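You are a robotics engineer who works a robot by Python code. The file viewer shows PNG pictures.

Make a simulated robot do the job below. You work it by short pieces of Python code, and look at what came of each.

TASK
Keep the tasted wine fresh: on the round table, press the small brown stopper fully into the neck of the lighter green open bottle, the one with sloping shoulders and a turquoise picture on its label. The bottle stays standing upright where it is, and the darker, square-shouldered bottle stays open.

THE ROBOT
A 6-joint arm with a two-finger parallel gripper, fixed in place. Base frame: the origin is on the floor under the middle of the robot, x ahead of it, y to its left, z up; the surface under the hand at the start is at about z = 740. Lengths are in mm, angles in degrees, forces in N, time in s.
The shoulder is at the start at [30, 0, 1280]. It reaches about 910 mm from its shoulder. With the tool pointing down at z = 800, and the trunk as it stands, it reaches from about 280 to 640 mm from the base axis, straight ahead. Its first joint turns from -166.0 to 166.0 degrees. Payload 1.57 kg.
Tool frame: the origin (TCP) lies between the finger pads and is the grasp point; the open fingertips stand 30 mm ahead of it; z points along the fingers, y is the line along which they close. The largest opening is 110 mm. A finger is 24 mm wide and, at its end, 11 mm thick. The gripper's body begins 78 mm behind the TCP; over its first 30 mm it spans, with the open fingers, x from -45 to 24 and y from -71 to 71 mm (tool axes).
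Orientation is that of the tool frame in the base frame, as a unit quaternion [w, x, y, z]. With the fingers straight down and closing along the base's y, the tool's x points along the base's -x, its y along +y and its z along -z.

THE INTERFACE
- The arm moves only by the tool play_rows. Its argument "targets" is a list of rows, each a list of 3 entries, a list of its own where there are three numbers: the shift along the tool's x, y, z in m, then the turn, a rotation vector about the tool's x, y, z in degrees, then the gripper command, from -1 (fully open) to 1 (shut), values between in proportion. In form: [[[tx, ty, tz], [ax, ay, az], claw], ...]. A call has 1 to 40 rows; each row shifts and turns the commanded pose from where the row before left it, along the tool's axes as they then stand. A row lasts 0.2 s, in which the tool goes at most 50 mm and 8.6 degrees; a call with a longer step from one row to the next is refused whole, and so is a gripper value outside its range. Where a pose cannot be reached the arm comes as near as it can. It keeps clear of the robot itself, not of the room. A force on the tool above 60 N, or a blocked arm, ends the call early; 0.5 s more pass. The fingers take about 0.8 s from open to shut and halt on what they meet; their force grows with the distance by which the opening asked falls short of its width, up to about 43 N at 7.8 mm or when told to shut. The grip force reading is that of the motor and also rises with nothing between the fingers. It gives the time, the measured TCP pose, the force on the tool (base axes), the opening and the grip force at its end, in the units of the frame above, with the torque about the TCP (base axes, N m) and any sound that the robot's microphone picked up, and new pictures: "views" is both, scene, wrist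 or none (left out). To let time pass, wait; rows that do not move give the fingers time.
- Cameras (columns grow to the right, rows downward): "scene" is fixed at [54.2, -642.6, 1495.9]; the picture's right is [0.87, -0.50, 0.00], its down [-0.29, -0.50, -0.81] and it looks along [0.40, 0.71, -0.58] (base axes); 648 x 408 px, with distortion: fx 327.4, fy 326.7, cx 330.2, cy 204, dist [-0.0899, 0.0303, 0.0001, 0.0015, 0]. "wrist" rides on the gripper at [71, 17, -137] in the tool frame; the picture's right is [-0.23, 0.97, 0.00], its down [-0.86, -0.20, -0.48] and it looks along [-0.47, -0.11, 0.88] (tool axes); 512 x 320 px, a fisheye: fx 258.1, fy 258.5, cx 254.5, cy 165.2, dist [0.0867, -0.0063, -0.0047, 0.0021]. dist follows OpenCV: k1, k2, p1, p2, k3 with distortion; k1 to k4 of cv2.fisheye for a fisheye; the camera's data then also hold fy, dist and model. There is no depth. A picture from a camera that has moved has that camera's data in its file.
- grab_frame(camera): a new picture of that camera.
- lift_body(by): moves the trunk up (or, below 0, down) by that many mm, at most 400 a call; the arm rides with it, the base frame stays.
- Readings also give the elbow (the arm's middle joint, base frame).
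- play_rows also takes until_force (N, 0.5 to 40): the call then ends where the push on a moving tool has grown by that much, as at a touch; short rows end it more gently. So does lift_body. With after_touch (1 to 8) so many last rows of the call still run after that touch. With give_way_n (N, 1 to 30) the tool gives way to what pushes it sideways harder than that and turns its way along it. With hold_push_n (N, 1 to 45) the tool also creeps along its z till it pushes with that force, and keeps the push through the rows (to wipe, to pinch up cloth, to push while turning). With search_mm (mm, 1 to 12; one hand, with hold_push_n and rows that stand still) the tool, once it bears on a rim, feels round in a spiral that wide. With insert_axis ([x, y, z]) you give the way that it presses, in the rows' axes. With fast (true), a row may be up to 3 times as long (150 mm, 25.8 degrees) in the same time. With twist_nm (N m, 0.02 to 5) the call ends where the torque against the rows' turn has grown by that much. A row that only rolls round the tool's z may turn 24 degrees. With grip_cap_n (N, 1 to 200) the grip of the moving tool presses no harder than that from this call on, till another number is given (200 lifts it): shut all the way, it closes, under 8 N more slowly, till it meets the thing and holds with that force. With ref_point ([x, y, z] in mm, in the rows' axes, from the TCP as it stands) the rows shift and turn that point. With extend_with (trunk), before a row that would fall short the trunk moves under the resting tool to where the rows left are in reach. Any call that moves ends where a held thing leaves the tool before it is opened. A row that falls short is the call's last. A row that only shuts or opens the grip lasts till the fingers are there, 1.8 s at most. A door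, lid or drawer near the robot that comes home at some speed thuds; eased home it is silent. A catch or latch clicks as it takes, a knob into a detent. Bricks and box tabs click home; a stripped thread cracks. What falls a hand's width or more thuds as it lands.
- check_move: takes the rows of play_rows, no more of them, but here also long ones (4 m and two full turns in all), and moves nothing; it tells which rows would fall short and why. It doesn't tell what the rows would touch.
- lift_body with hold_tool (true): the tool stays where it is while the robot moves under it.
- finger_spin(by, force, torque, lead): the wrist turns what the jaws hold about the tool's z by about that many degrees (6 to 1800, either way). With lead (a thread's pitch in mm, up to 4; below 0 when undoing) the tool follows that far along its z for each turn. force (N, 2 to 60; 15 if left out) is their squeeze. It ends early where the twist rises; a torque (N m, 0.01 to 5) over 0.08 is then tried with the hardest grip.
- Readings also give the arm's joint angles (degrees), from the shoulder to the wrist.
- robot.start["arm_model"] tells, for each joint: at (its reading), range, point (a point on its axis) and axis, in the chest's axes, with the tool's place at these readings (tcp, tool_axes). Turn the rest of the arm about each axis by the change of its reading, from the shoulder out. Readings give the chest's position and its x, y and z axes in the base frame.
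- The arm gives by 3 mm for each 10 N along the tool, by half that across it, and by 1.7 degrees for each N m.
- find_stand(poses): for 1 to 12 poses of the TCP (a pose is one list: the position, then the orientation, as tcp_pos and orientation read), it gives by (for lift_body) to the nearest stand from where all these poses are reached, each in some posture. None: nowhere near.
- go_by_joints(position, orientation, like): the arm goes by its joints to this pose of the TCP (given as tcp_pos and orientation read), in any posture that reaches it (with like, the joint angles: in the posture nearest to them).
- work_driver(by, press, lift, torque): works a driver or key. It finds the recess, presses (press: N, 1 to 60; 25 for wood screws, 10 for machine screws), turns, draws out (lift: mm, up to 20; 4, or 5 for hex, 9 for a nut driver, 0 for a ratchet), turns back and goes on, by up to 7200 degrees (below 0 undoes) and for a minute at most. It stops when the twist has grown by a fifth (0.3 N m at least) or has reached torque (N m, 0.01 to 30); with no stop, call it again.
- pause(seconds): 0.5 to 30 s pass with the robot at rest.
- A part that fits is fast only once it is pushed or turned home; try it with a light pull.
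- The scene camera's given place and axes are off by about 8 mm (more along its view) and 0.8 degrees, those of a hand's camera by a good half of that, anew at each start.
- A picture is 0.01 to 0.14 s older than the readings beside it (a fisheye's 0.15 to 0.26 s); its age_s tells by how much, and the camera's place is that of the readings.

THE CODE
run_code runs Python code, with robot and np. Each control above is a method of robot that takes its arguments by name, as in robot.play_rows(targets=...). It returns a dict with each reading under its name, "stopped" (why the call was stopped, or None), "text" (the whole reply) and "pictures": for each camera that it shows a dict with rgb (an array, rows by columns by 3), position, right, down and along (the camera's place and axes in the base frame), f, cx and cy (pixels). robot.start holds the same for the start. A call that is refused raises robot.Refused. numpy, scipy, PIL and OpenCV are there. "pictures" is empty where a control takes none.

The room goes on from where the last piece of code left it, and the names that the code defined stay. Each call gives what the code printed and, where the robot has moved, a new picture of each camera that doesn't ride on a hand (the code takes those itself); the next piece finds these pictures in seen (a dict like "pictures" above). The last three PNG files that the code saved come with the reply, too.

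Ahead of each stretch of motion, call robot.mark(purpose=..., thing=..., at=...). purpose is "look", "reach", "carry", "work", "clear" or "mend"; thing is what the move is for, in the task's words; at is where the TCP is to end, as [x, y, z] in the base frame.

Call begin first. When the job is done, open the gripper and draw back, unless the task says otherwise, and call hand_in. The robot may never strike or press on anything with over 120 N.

Request:
begin()

```text
The code runs in /workdir/runs/start0.
time_s: 0.0
tcp_pos: [541.1, -44.7, 1232.5]
orientation: [0.0, -0.001, 1.0, 0.0]
force: [-0.5, -0.3, 0.6]
wrist_torque: [-0.02, 0.03, -0.01]
gripper_width: 109.7
gripper_force: 0.1
joint angles: [5.0, 30.3, 0.0, 81.3, -23.1, 81.0, -28.1]
elbow: [234.3, -18.5, 1558.8]
trunk travel left (down, up): [-273.0, 317.0]
chest position: [0.6, -0.2, 1279.8]
chest axes: [[1.0, 0.0004, 0.0], [-0.0004, 1.0, 0.0], [0.0, 0.0, 1.0]]
at 0 s; pictures: scene
```

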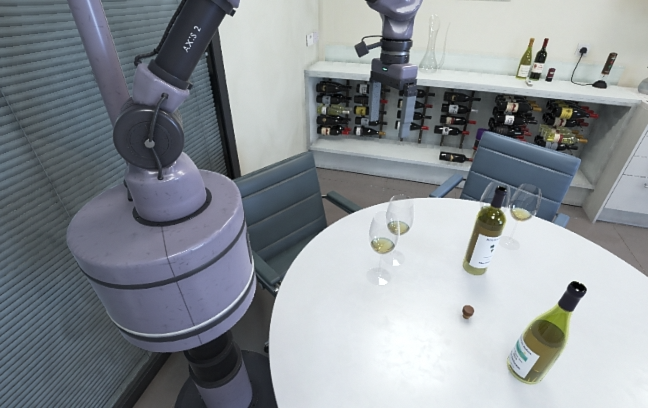

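```python
import cv2, numpy as np
from PIL import Image
print(robot.start.keys())
print(robot.start['arm_model'])
s=robot.grab_frame(camera='scene'); w=robot.grab_frame(camera='wrist')
print(s['text']); print(w['text'])
S=s['pictures']['scene']; W=w['pictures']['wrist']
for P in (S,W):
    print({k:v for k,v in P.items() if k!='rgb'})
def save(P,name,box=None,k=3):
    im=Image.fromarray(np.asarray(P['rgb']).astype(np.uint8))
    if box: im=im.crop(box)
    im=im.resize((int(im.width*k),int(im.height*k)),Image.BICUBIC); im.save(name)
save(S,'s.png',(340,150,648,408),4); save(W,'w.png',None,2.5)
```

```text
dict_keys(['stopped', 'text', 'time_s', 'tcp_pos', 'orientation', 'force', 'wrist_torque', 'gripper_width', 'gripper_force', 'joint angles', 'elbow', 'trunk travel left (down, up)', 'chest position', 'chest axes', 'pictures', 'arm_model'])
{'at': [4.95, 30.25, 0.0, 81.31, -23.13, 81.0, -28.11], 'range': [[-164.0, 164.0], [-84.0, 118.0], [0.0, 0.0], [2.0, 147.0], [-164.0, 164.0], [-164.0, 164.0], [-172.0, 172.0]], 'point': [[30.0, 0.0, -161.9], [30.0, 0.0, 0.0], [81.7, -4.5, 88.9], [233.7, -17.7, 278.1], [341.0, -27.0, 274.8], [540.6, -44.2, 195.6], [540.6, -44.2, 125.6]], 'axis': [[0.0, 0.0, -1.0], [0.0863, 0.9963, 0.0], [0.0, 0.0, 0.0], [0.0863, 0.9963, 0.0], [0.9266, -0.0803, -0.3674], [0.4077, 0.764, -0.5002], [0.0, 0.0, -1.0]], 'slides': [False, False, False, False, False, False, False], 'tcp': [540.6, -44.3, -47.4], 'tool_axes': [[-1.0, -0.0004, 0.0], [-0.0004, 1.0, 0.0], [0.0, 0.0, -1.0]]}
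taken
taken
{'position': array([  54.2, -642.6, 1495.9]), 'right': array([ 0.8682, -0.4962,  0.    ]), 'down': array([-0.2878, -0.5035, -0.8146]), 'along': array([ 0.4042,  0.7073, -0.58  ]), 'f': 327.4, 'cx': 330.2, 'cy': 204.0, 'fy': 326.7, 'dist': array([-0.0899,  0.0303,  0.0001,  0.0015,  0.    ]), 'model': 'radial', 'age_s': 0.092}
{'position': array([ 469.4,  -26. , 1369.8]), 'right': array([ 2.267e-01,  9.739e-01, -1.000e-04]), 'down': array([ 0.8548, -0.1989,  0.4793]), 'along': array([ 0.4668, -0.1088, -0.8777]), 'f': 258.1, 'cx': 254.5, 'cy': 165.2, 'fy': 258.5, 'dist': array([ 0.0867, -0.0063, -0.0047,  0.0021]), 'model': 'fisheye', 'age_s': 0.258}
at 0 s; pictures: s.png, w.png
```

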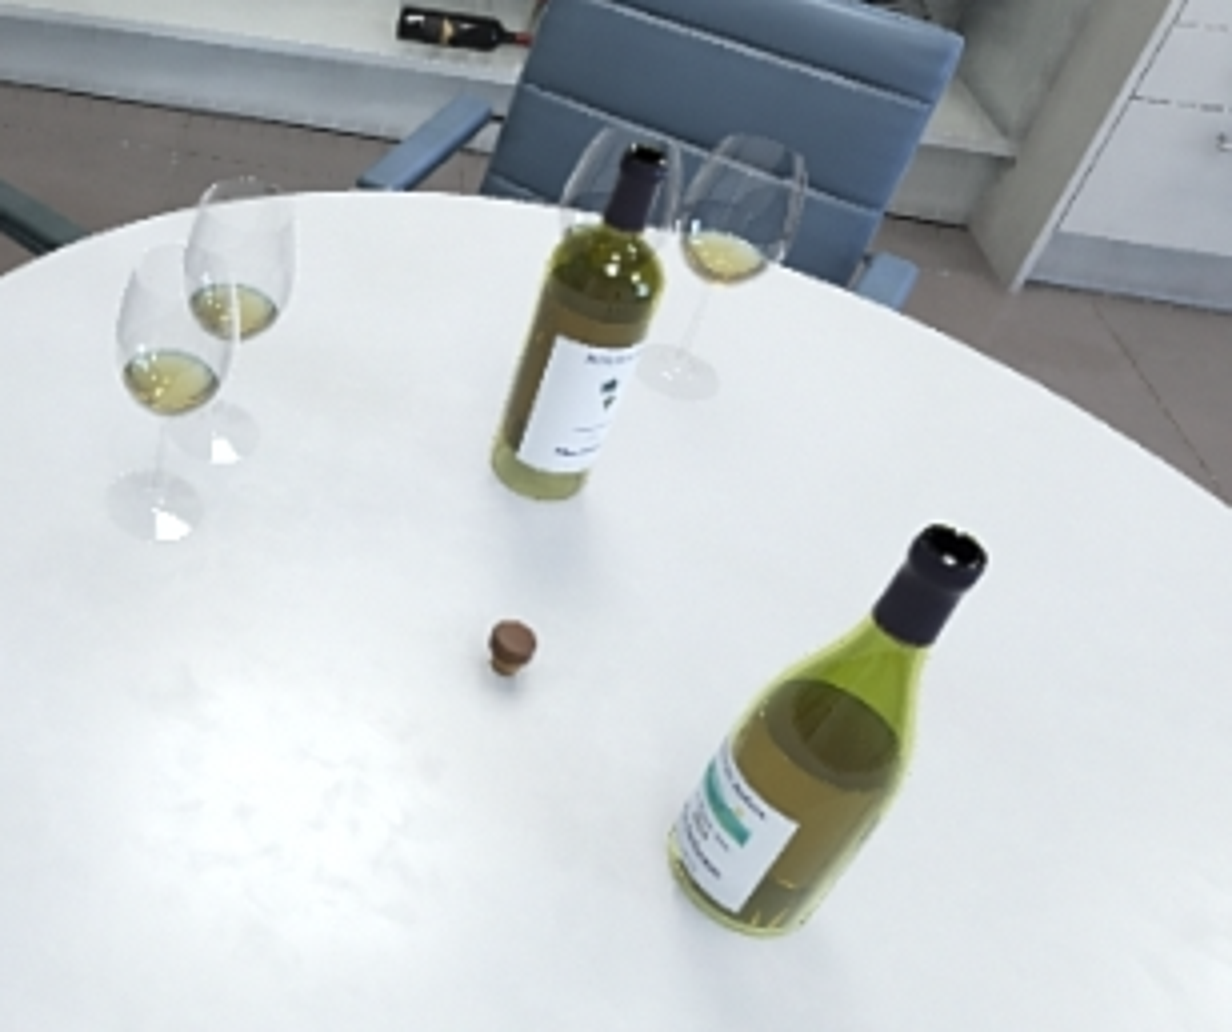

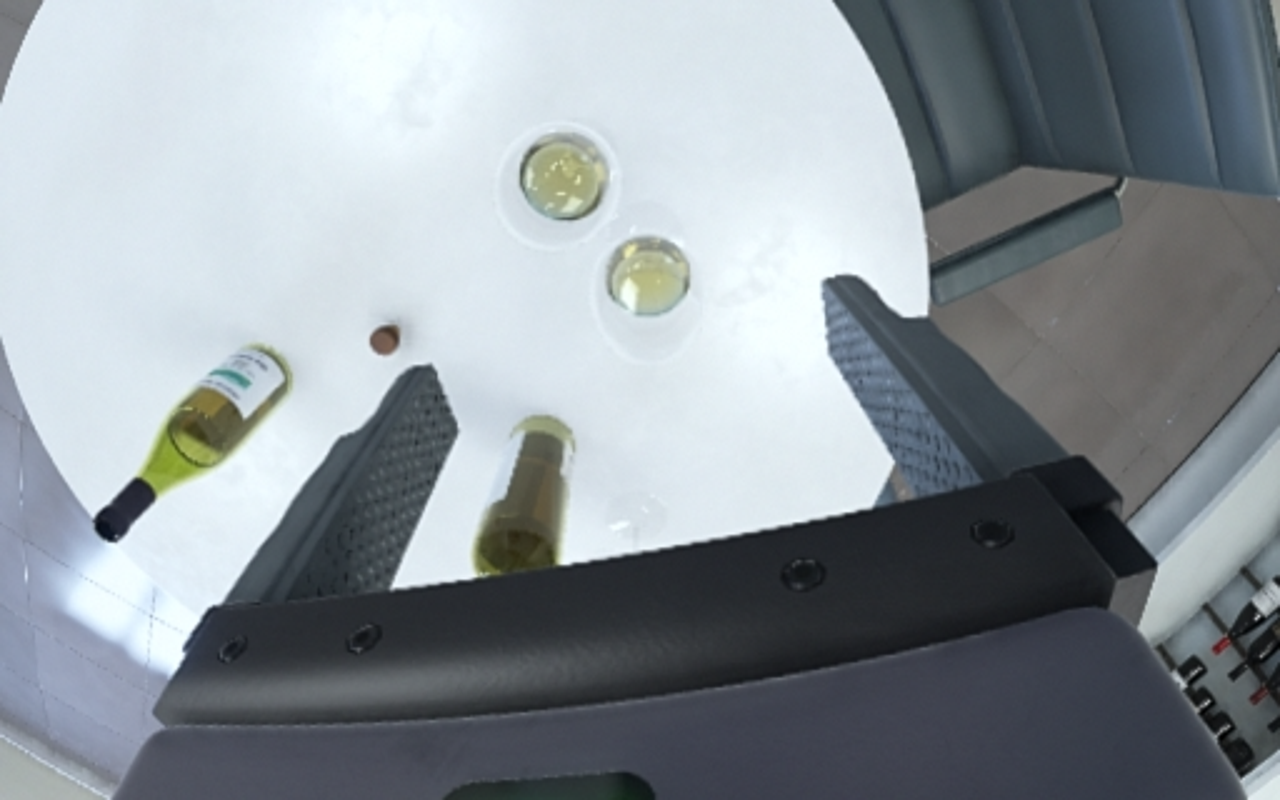

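```python
from scipy.spatial.transform import Rotation as Rot
def Kof(P): return np.array([[P['f'],0,P['cx']],[0,P['fy'],P['cy']],[0,0,1.]])
def Rof(P):
    M=np.array([P['right'],P['down'],P['along']]).T
    u,_,vt=np.linalg.svd(M); return u@vt
def ray(P,uv):
    pt=np.array([[uv]],float)
    if P['model']=='fisheye': n=cv2.fisheye.undistortPoints(pt,Kof(P),np.array(P['dist'],float))
    else: n=cv2.undistortPoints(pt,Kof(P),np.array(P['dist'],float))
    d=Rof(P)@np.array([*n[0,0],1]); return np.array(P['position'],float),d/np.linalg.norm(d)
def proj(P,X):
    X=np.atleast_2d(np.array(X,float)); c=(X-P['position'])@Rof(P)
    if P['model']=='fisheye': p,_=cv2.fisheye.projectPoints(c[None],np.zeros(3),np.zeros(3),Kof(P),np.array(P['dist'],float))
    else: p,_=cv2.projectPoints(c,np.zeros(3),np.zeros(3),Kof(P),np.array(P['dist'],float))
    return p.reshape(-1,2)
def onz(P,uv,z):
    o,d=ray(P,uv); return o+d*(z-o[2])/d[2]
def tri(obs):
    A=np.zeros((3,3));b=np.zeros(3);rs=[ray(P,uv) for P,uv in obs]
    for o,d in rs:
        M=np.eye(3)-np.outer(d,d);A+=M;b+=M@o
    X=np.linalg.solve(A,b)
    return X,[round(float(np.linalg.norm(np.cross(X-o,d))),1) for o,d in rs]
np.set_printoptions(precision=2,suppress=True)
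sp=lambda x,y:(340+x/4-.5,150+y/4-.5); wp=lambda x,y:(x/2.5-.5,y/2.5-.5)
print('stopper top',tri([(S,sp(513,639)),(W,wp(383,341))]))
print('bottle top',tri([(S,sp(951,549)),(W,wp(108,528))]))
print('stopper base',onz(S,sp(506,667),740))
print('bottle base',onz(S,sp(742,872),740))
print('dark base',onz(S,sp(540,465),740), onz(S,sp(645,155),1040))
print('glass',onz(S,sp(155,505),740),onz(S,sp(217,432),740),onz(S,sp(678,370),740))
print('glass wine',tri([(S,sp(171,378)),(W,wp(563,177))]),tri([(S,sp(234,306)),(W,wp(649,277))]))
print(proj(S,[[541.1,-44.7+60,1202.5],[541.1,-44.7-60,1202.5]]))
save(S,'s.png',(448,292,488,332),20); save(W,'w.png',(133,115,173,155),20); save(S,'s2.png',(350,50,450,150),8)
```

```text
stopper top (array([ 653.4 , -352.  ,  746.82]), [2.7, 2.7])
bottle top (array([ 659.77, -533.97, 1020.65]), [0.5, 0.5])
stopper base [ 639.76 -363.69  740.  ]
bottle base [ 649.84 -540.99  740.  ]
dark base [ 811.6  -244.82  740.  ] [ 797.62 -247.25 1040.  ]
glass [ 520.42 -122.49  740.  ] [611.16 -84.05 740.  ] [1009.27 -229.84  740.  ]
glass wine (array([ 530.1 , -102.66,  850.42]), [5.9, 5.9]) (array([628.82, -55.1 , 843.34]), [5.8, 5.8])
[[367.83 113.48]
 [397.98 129.42]]
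at 0 s; pictures: s.png, w.png, s2.png
```

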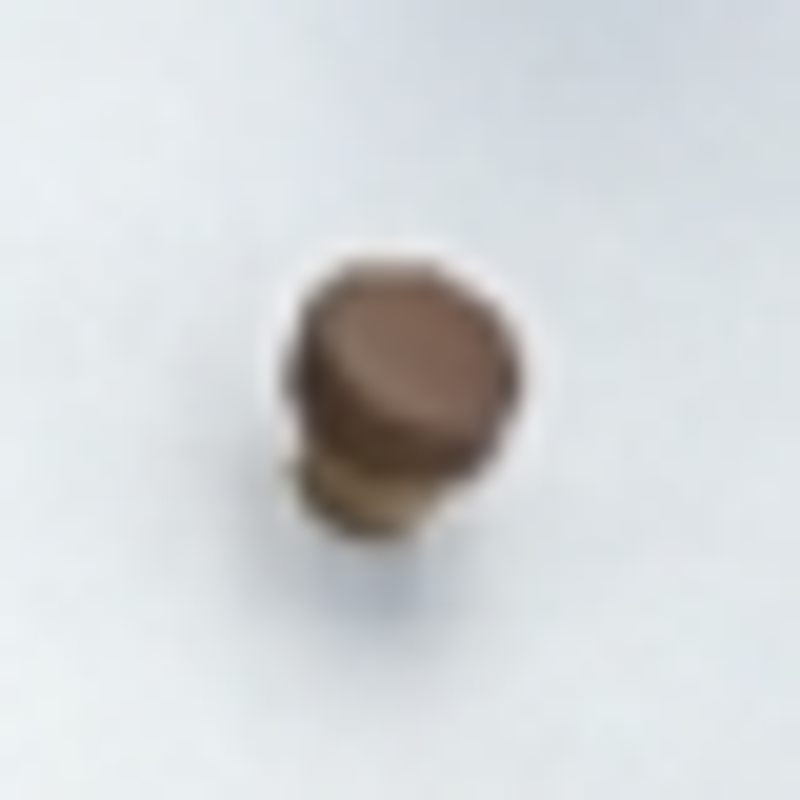

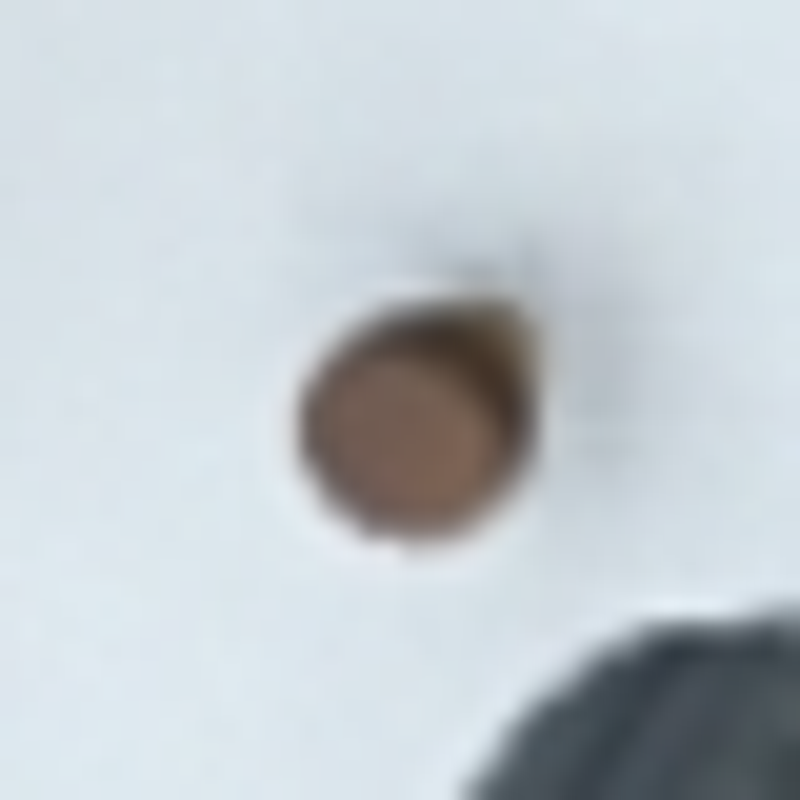

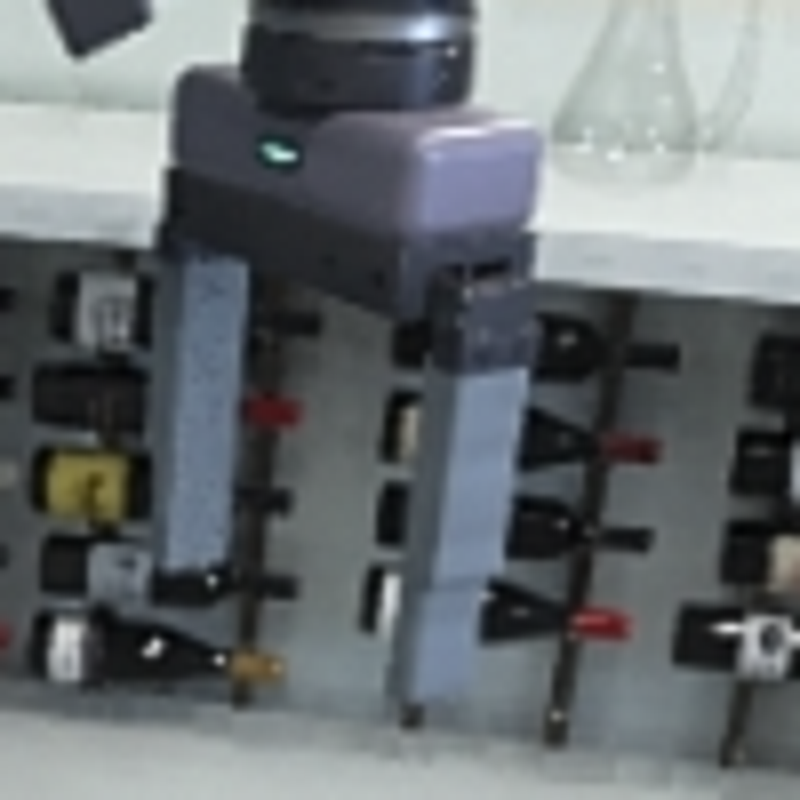

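```python
from scipy.optimize import least_squares
from scipy.spatial.transform import Slerp
AM=robot.start['arm_model']
def fk(q,chest=np.array([0.6,-0.2,1279.8])):
    R=np.eye(3);t=np.zeros(3);pts=[]
    for i in range(7):
        a=np.array(AM['axis'][i]);p=np.array(AM['point'][i])
        pts.append(R@p+t+chest)
        if np.linalg.norm(a)<.5: continue
        Ri=Rot.from_rotvec(a/np.linalg.norm(a)*np.radians(q[i]-AM['at'][i])).as_matrix()
        t=t+R@(p-Ri@p);R=R@Ri
    return R@np.array(AM['tcp'])+t+chest,R@np.array(AM['tool_axes']).T,np.array(pts)
def ik(p,R,q0):
    def f(x):
        pp,RR,_=fk(x); return np.r_[pp-p,200*Rot.from_matrix(RR@R.T).as_rotvec(),1e-3*(x-q0)]
    r=least_squares(f,q0); return r.x,np.linalg.norm(r.fun[:6])
def Rtool(az,th):
    return (Rot.from_euler('z',az,degrees=True)*Rot.from_euler('y',-th,degrees=True)).as_matrix()@np.diag([-1.,1,-1])
def q2R(q): return Rot.from_quat([q[1],q[2],q[3],q[0]]).as_matrix()
def R2q(R):
    x,y,z,w=Rot.from_matrix(R).as_quat(); return [w,x,y,z]
def rows_for(p0,R0,poses,claws):
    rows=[]
    for (p,R),c in zip(poses,claws):
        rows.append([list(map(float,R0.T@(p-p0)/1000)),list(map(float,Rot.from_matrix(R0.T@R).as_rotvec(degrees=True))),float(c)])
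        p0,R0=p,R
    return rows
q=np.array(AM['at'])
for th in (45,50,55):
  for az1,az2 in ((-5,-20),(-10,-25)):
    print('tilt',th,az1,az2); q=np.array(AM['at'])
    way=[([541,-45,1232],0,0),([575,-290,1080],az1*.7,th*.7),([605,-340,860],az1,th),([615,-343,790],az1,th),([615,-380,1080],(az1+az2)/2,th),([628,-520,1110],az2,th),([628,-520,1065],az2,th)]
    for a,b in zip(way[:-1],way[1:]):
        for u in np.linspace(0,1,6)[1:]:
            p=np.array(a[0])*(1-u)+u*np.array(b[0]);R=Rtool(a[1]*(1-u)+u*b[1],a[2]*(1-u)+u*b[2])
            q,e=ik(p,R,q)
        print(p,q.round(0),round(e,1),fk(q)[2][5].round(0))
save(S,'s2.png',(330,0,450,150),6); save(W,'w.png',(140,90,400,220),5)
```

```text
tilt 45 -5 -20
[ 575. -290. 1080.] [ 34.  44.   0.  94.  43.  24. -80.] 0.0 [ 448. -282. 1287.]
[ 605. -340.  860.] [  39.   81.    0.   73.  111.   31. -154.] 0.0 [ 434. -325. 1032.]
[ 615. -343.  790.] [  38.   94.    0.   57.  106.   29. -148.] 0.0 [ 444. -328.  962.]
[ 615. -380. 1080.] [  39.   53.    0.   84.   80.   22. -111.] 0.0 [ 447. -343. 1252.]
[ 628. -520. 1110.] [ 47.  67.   0.  47.  31.  35. -64.] 0.0 [ 467. -461. 1282.]
[ 628. -520. 1065.] [ 47.  72.   0.  46.  36.  31. -68.] 0.0 [ 467. -461. 1237.]
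tilt 45 -10 -25
[ 575. -290. 1080.] [ 33.  44.   0.  95.  43.  21. -75.] 0.0 [ 449. -274. 1287.]
[ 605. -340.  860.] [  37.   80.    0.   75.  123.   29. -161.] 0.0 [ 436. -310. 1032.]
[ 615. -343.  790.] [  37.   93.    0.   60.  119.   27. -155.] 0.0 [ 446. -313.  962.]
[ 615. -380. 1080.] [  38.   52.    0.   86.   89.   17. -113.] 0.0 [ 451. -328. 1252.]
[ 628. -520. 1110.] [ 45.  66.   0.  50.  28.  29. -55.] 0.0 [ 472. -447. 1282.]
[ 628. -520. 1065.] [ 45.  70.   0.  50.  34.  26. -60.] 0.0 [ 472. -447. 1237.]
tilt 50 -5 -20
[ 575. -290. 1080.] [ 35.  44.   0.  97.  60.  22. -96.] 0.0 [ 436. -281. 1279.]
[ 605. -340.  860.] [  40.   82.   -0.   74.  116.   38. -165.] 0.0 [ 420. -324. 1016.]
[ 615. -343.  790.] [  39.   95.    0.   57.  113.   35. -159.] 0.0 [ 430. -327.  946.]
[ 615. -380. 1080.] [  40.   53.    0.   87.  101.   25. -134.] 0.0 [ 433. -340. 1236.]
[ 628. -520. 1110.] [ 47.  65.   0.  54.  50.  29. -80.] 0.0 [ 453. -456. 1266.]
[ 628. -520. 1065.] [ 47.  70.   0.  52.  57.  27. -87.] 0.0 [ 453. -456. 1221.]
tilt 50 -10 -25
[ 575. -290. 1080.] [ 34.  43.   0.  98.  62.  19. -93.] 0.0 [ 437. -273. 1279.]
[ 605. -340.  860.] [  38.   81.    0.   77.  127.   37. -170.] 0.0 [ 422. -308. 1016.]
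[ 615. -343.  790.] [  38.   94.    0.   61.  125.   34. -165.] 0.0 [ 432. -311.  946.]
[ 615. -380. 1080.] [  38.   52.    0.   89.  115.   21. -141.] 0.0 [ 437. -324. 1236.]
[ 628. -520. 1110.] [ 46.  64.   0.  57.  50.  22. -74.] 0.0 [ 459. -441. 1266.]
[ 628. -520. 1065.] [ 46.  69.   0.  56.  60.  20. -83.] 0.0 [ 459. -441. 1221.]
tilt 55 -5 -20
[ 575. -290. 1080.] [  35.   44.    0.   99.   76.   22. -113.] 0.0 [ 424. -281. 1270.]
[ 605. -340.  860.] [  41.   84.    0.   75.  119.   45. -172.] 0.0 [ 407. -323.  999.]
[ 615. -343.  790.] [  40.   97.    0.   57.  116.   42. -166.] 0.0 [ 417. -326.  929.]
[ 615. -380. 1080.] [  41.   54.    0.   90.  114.   32. -150.] 0.0 [ 421. -337. 1219.]
[ 628. -520. 1110.] [  48.   65.    0.   59.   72.   27. -101.] 0.0 [ 441. -452. 1249.]
[ 628. -520. 1065.] [  48.   70.    0.   57.   80.   26. -109.] 0.0 [ 441. -452. 1204.]
tilt 55 -10 -25
[ 575. -290. 1080.] [  35.   43.    0.  101.   82.   19. -114.] 0.0 [ 425. -271. 1270.]
[ 605. -340.  860.] [  39.   83.    0.   77.  129.   45. -177.] 0.0 [ 409. -305.  999.]
[ 615. -343.  790.] [  38.   96.    0.   61.  127.   42. -172.] 0.0 [ 419. -308.  929.]
[ 615. -380. 1080.] [  39.   53.    0.   92.  127.   29. -157.] 0.0 [ 425. -320. 1219.]
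[ 628. -520. 1110.] [  46.   63.    0.   62.   79.   20. -102.] 0.0 [ 448. -436. 1249.]
[ 628. -520. 1065.] [  46.   68.    0.   60.   90.   20. -113.] 0.0 [ 448. -436. 1204.]
at 0 s; pictures: s2.png, w.png
```

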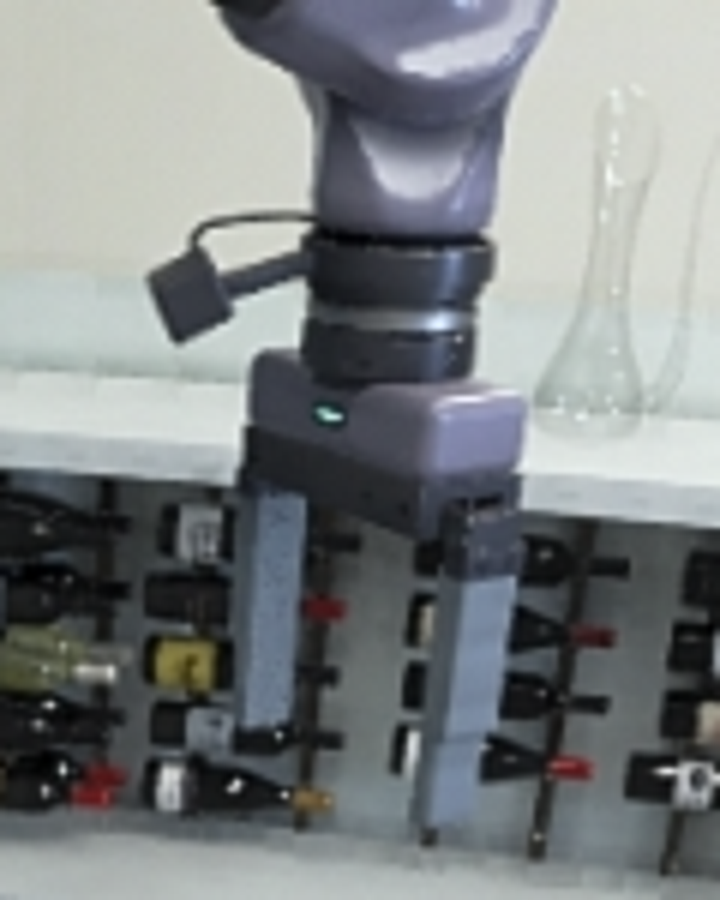

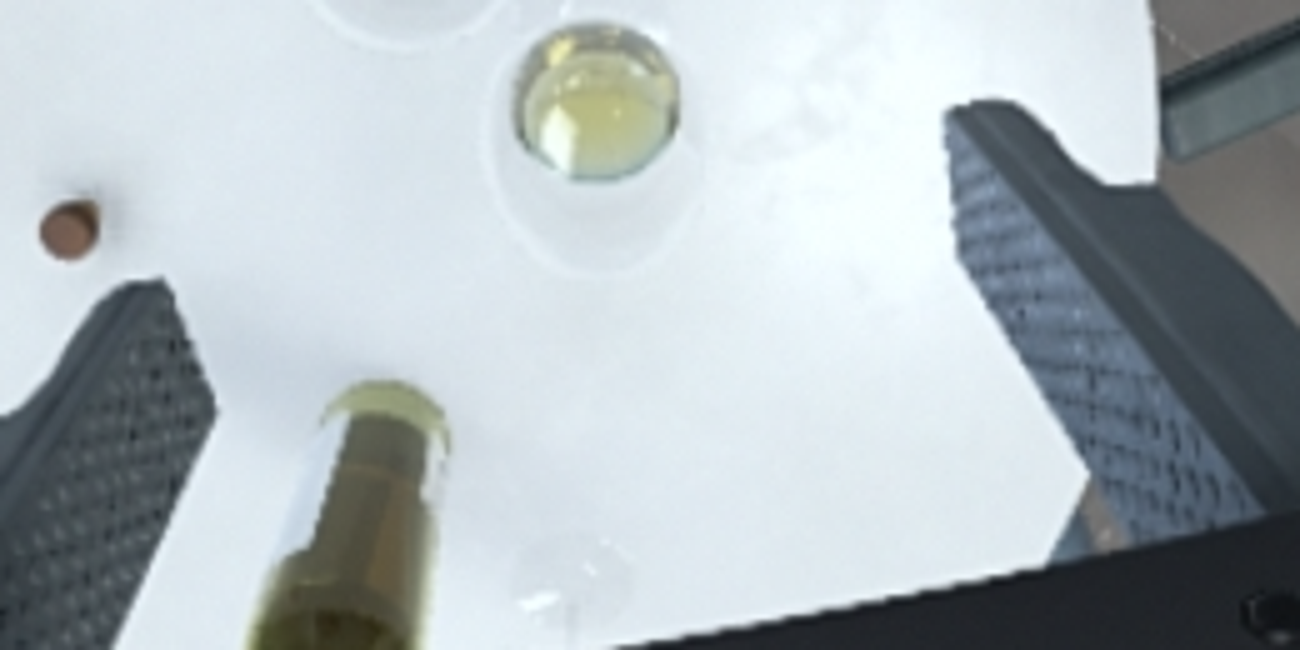

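```python
st=robot.start
def pose(r): return np.array(r['tcp_pos'],float),q2R(r['orientation'])
p0,R0=pose(st)
for y in (-54.9,54.9):
    for x in (12,-12): print(x,y,proj(W,p0+R0@[x,y,30]))
from scipy.interpolate import CubicSpline, PchipInterpolator
def path(way,n,ease=True):
    way=np.array(way,float)
    d=np.r_[0,np.cumsum(np.linalg.norm(np.diff(way*[1,1,1,3,3],axis=0),axis=1))];d/=d[-1]
    f=PchipInterpolator(d,way)
    u=np.linspace(0,1,n+1)[1:]
    if ease: u=0.35*u+0.65*(3*u*u-2*u**3)
    return [(v[:3],Rtool(v[3],v[4])) for v in f(u)]
claw=lambda w:1-2*w/110
ps=path([[*p0,0,0],[565,-200,1160,-2,20],[580,-315,1030,-4,36]],14)
rows=rows_for(p0,R0,ps,np.linspace(-1,claw(62),14))
print(robot.check_move(targets=rows)['text'])
ps2=[ps[-1]]+path([[580,-315,1030,-4,36],[605,-340,860,-5,45],[615,-343,790,-5,45]],10)+path([[615,-343,790,-5,45],[615,-380,1080,-12,45],[628,-520,1110,-20,45],[628,-520,1065,-20,45]],16)
print(robot.check_move(targets=rows_for(p0,R0,ps2,[0]*len(ps2)))['text'])
```

```text
12 -54.9 [[174.49 145.33]]
-12 -54.9 [[185.7  173.17]]
12 54.9 [[326.04 111.66]]
-12 54.9 [[329.71 143.07]]
every row is in reach
every row is in reach
at 0 s; pictures: scene
```

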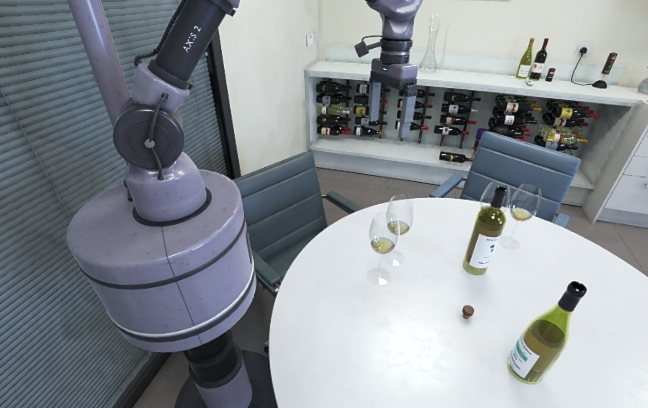

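```python
robot.mark(purpose='reach',thing='small brown stopper',at=[580,-315,1030])
r=robot.play_rows(targets=rows); print(r['text'])
LOG=[(st,S,W)]
def snap(r):
    import time; time.sleep(0.4)
    s=robot.grab_frame(camera='scene')['pictures']['scene']; w=robot.grab_frame(camera='wrist')['pictures']['wrist']
    LOG.append((r,s,w)); return s,w
S1,W1=snap(r); print(W1['position'],pose(r)[0]+pose(r)[1]@[71,17,-137])
save(W1,'w.png',None,2.5); save(S1,'s.png',(340,100,648,408),4)
```

```text
time_s: 3.3
tcp_pos: [581.2, -314.8, 1029.0]
orientation: [0.307, 0.035, 0.951, -0.011]
force: [0.7, -1.1, 0.8]
wrist_torque: [-0.01, -0.01, -0.02]
gripper_width: 62.2
gripper_force: 0.1
joint angles: [36.7, 52.3, 0.0, 91.6, 70.2, 22.0, -108.0]
elbow: [266.7, -177.5, 1459.5]
joints allow a turn about the tool's z of: [280.0, -60.0]
trunk travel left (down, up): [-273.0, 317.0]
chest position: [0.6, 0.0, 1279.8]
chest axes: [[1.0, 0.0, 0.0], [0.0, 1.0, -0.0002], [0.0, 0.0002, 1.0]]
[ 444.1 -288.2 1098.3] [ 445.11 -287.79 1098.64]
at 3 s; pictures: scene, w.png, s.png
```

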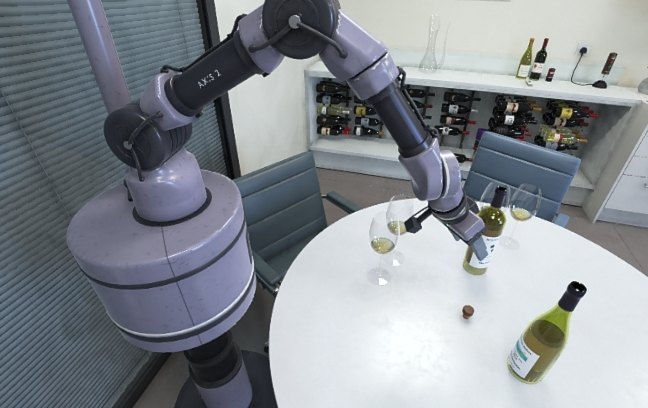

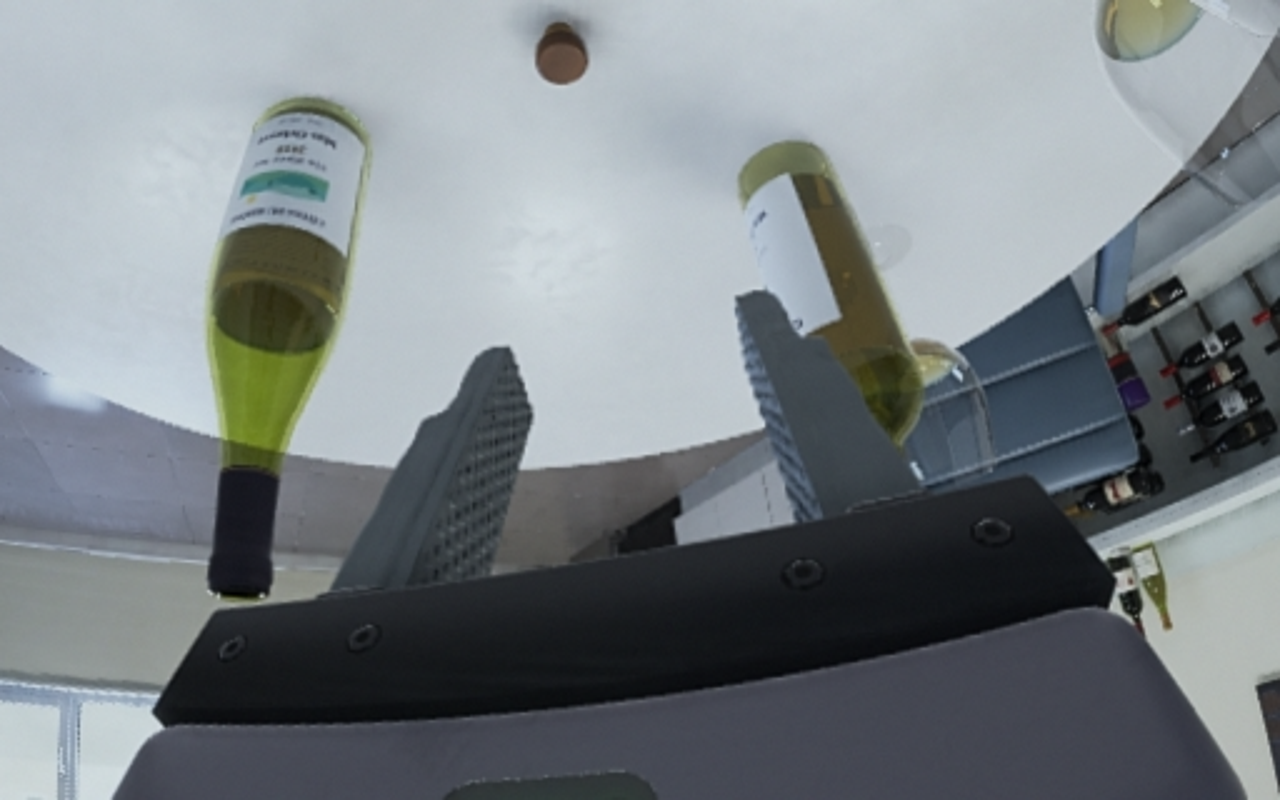

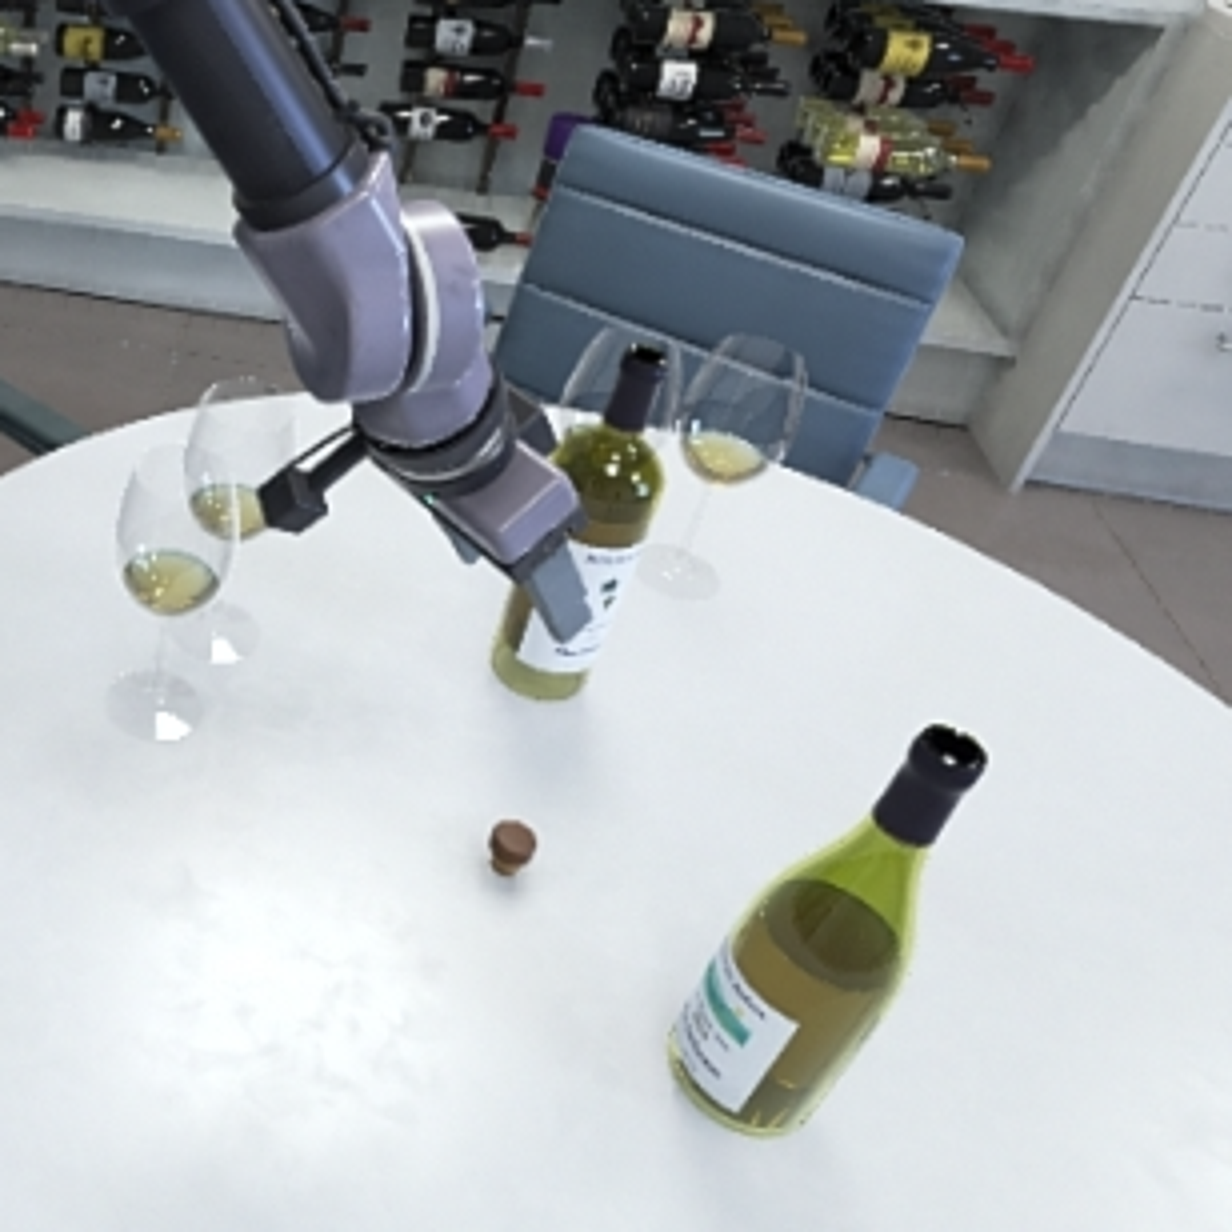

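```python
print('stopper top',tri([(W,(133+405/20-.5,115+445/20-.5)),(W1,wp(561,61))]))
print('bottle top',tri([(W,wp(108,528)),(W1,wp(240,594))]))
save(W1,'w.png',(204,0,244,40),20); save(W1,'w2.png',(66,180,126,250),14); save(W,'w3.png',(28,180,78,230),16)
```

```text
stopper top (array([ 648.16, -341.13,  768.18]), [1.5, 1.5])
bottle top (array([ 652.55, -515.99, 1034.47]), [1.0, 1.0])
at 3 s; pictures: w.png, w2.png, w3.png
```

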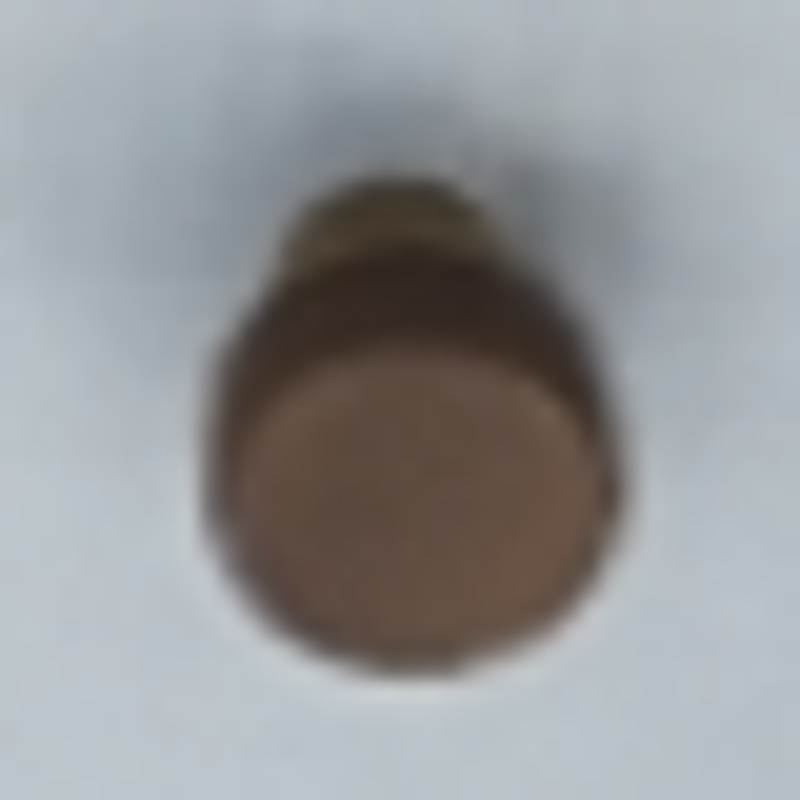

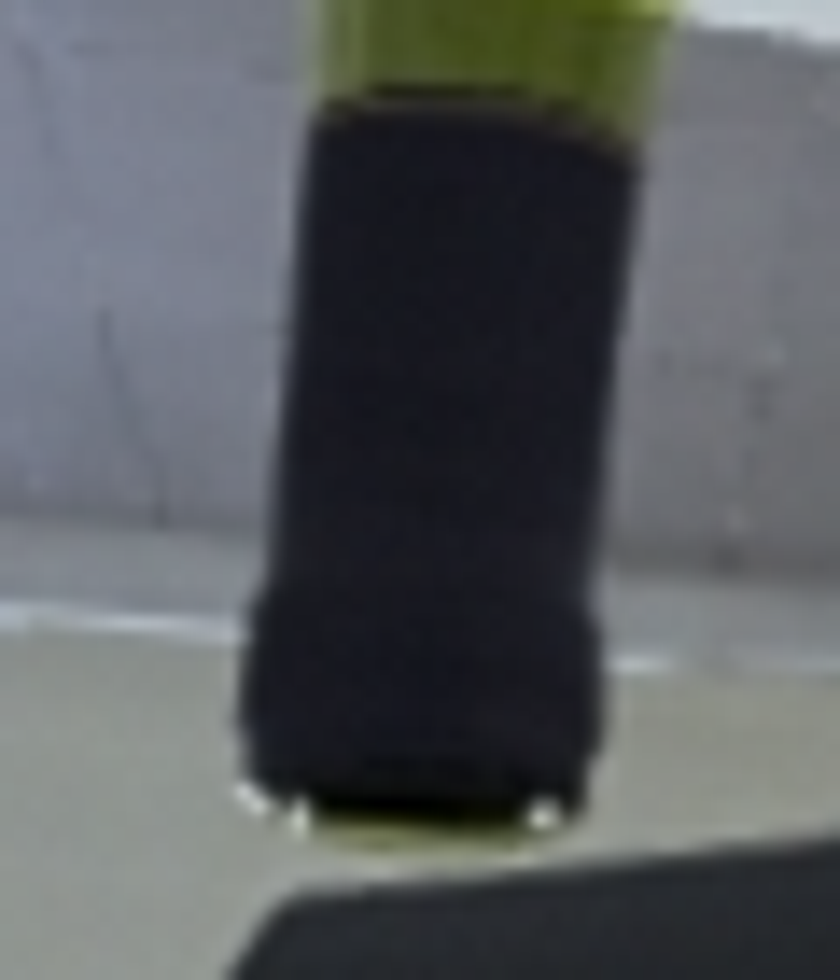

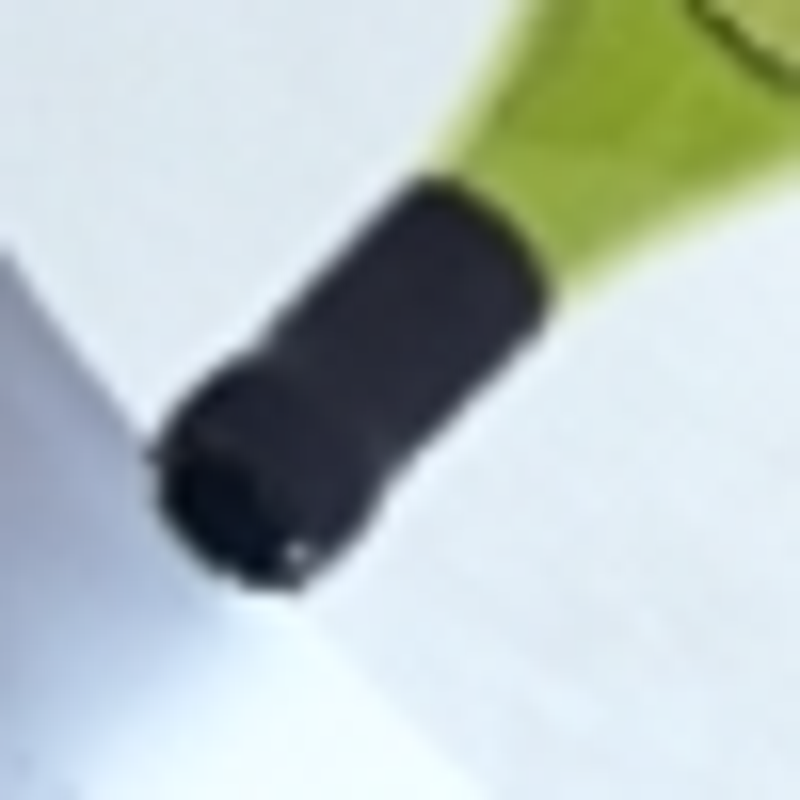

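```python
p0,R0=pose(r)
ps=path([[*p0,-4,36],[603,-334,900,-5,43],[622,-339,822,-5,45]],10)
rows=rows_for(p0,R0,ps,[claw(62)]*10)
print(robot.check_move(targets=rows)['text'])
robot.mark(purpose='reach',thing='small brown stopper',at=[622,-339,822])
r=robot.play_rows(targets=rows); print(r['text'])
S2,W2=snap(r); print(W2['position'],pose(r)[0]+pose(r)[1]@[71,17,-137])
save(W2,'w.png',None,2.5); save(S2,'s.png',(380,220,520,360),7); save(W2,'w2.png',(185,30,325,170),7)
```

```text
every row is in reach
time_s: 5.7
tcp_pos: [620.5, -337.5, 822.8]
orientation: [0.381, 0.037, 0.924, -0.017]
force: [-0.7, 0.5, 0.0]
wrist_torque: [-0.02, -0.02, 0.02]
gripper_width: 62.2
gripper_force: 0.0
joint angles: [37.7, 88.1, 0.0, 62.9, 107.1, 28.7, -148.7]
elbow: [302.7, -213.1, 1254.8]
joints allow a turn about the tool's z of: [320.0, -20.0]
trunk travel left (down, up): [-273.0, 317.0]
chest position: [0.8, -0.3, 1279.8]
chest axes: [[1.0, 0.0, -0.0002], [0.0, 1.0, 0.0001], [0.0002, -0.0001, 1.0]]
[ 474.6 -309.3  869.6] [ 475.45 -308.46  869.87]
at 6 s; pictures: scene, w.png, s.png, w2.png
```

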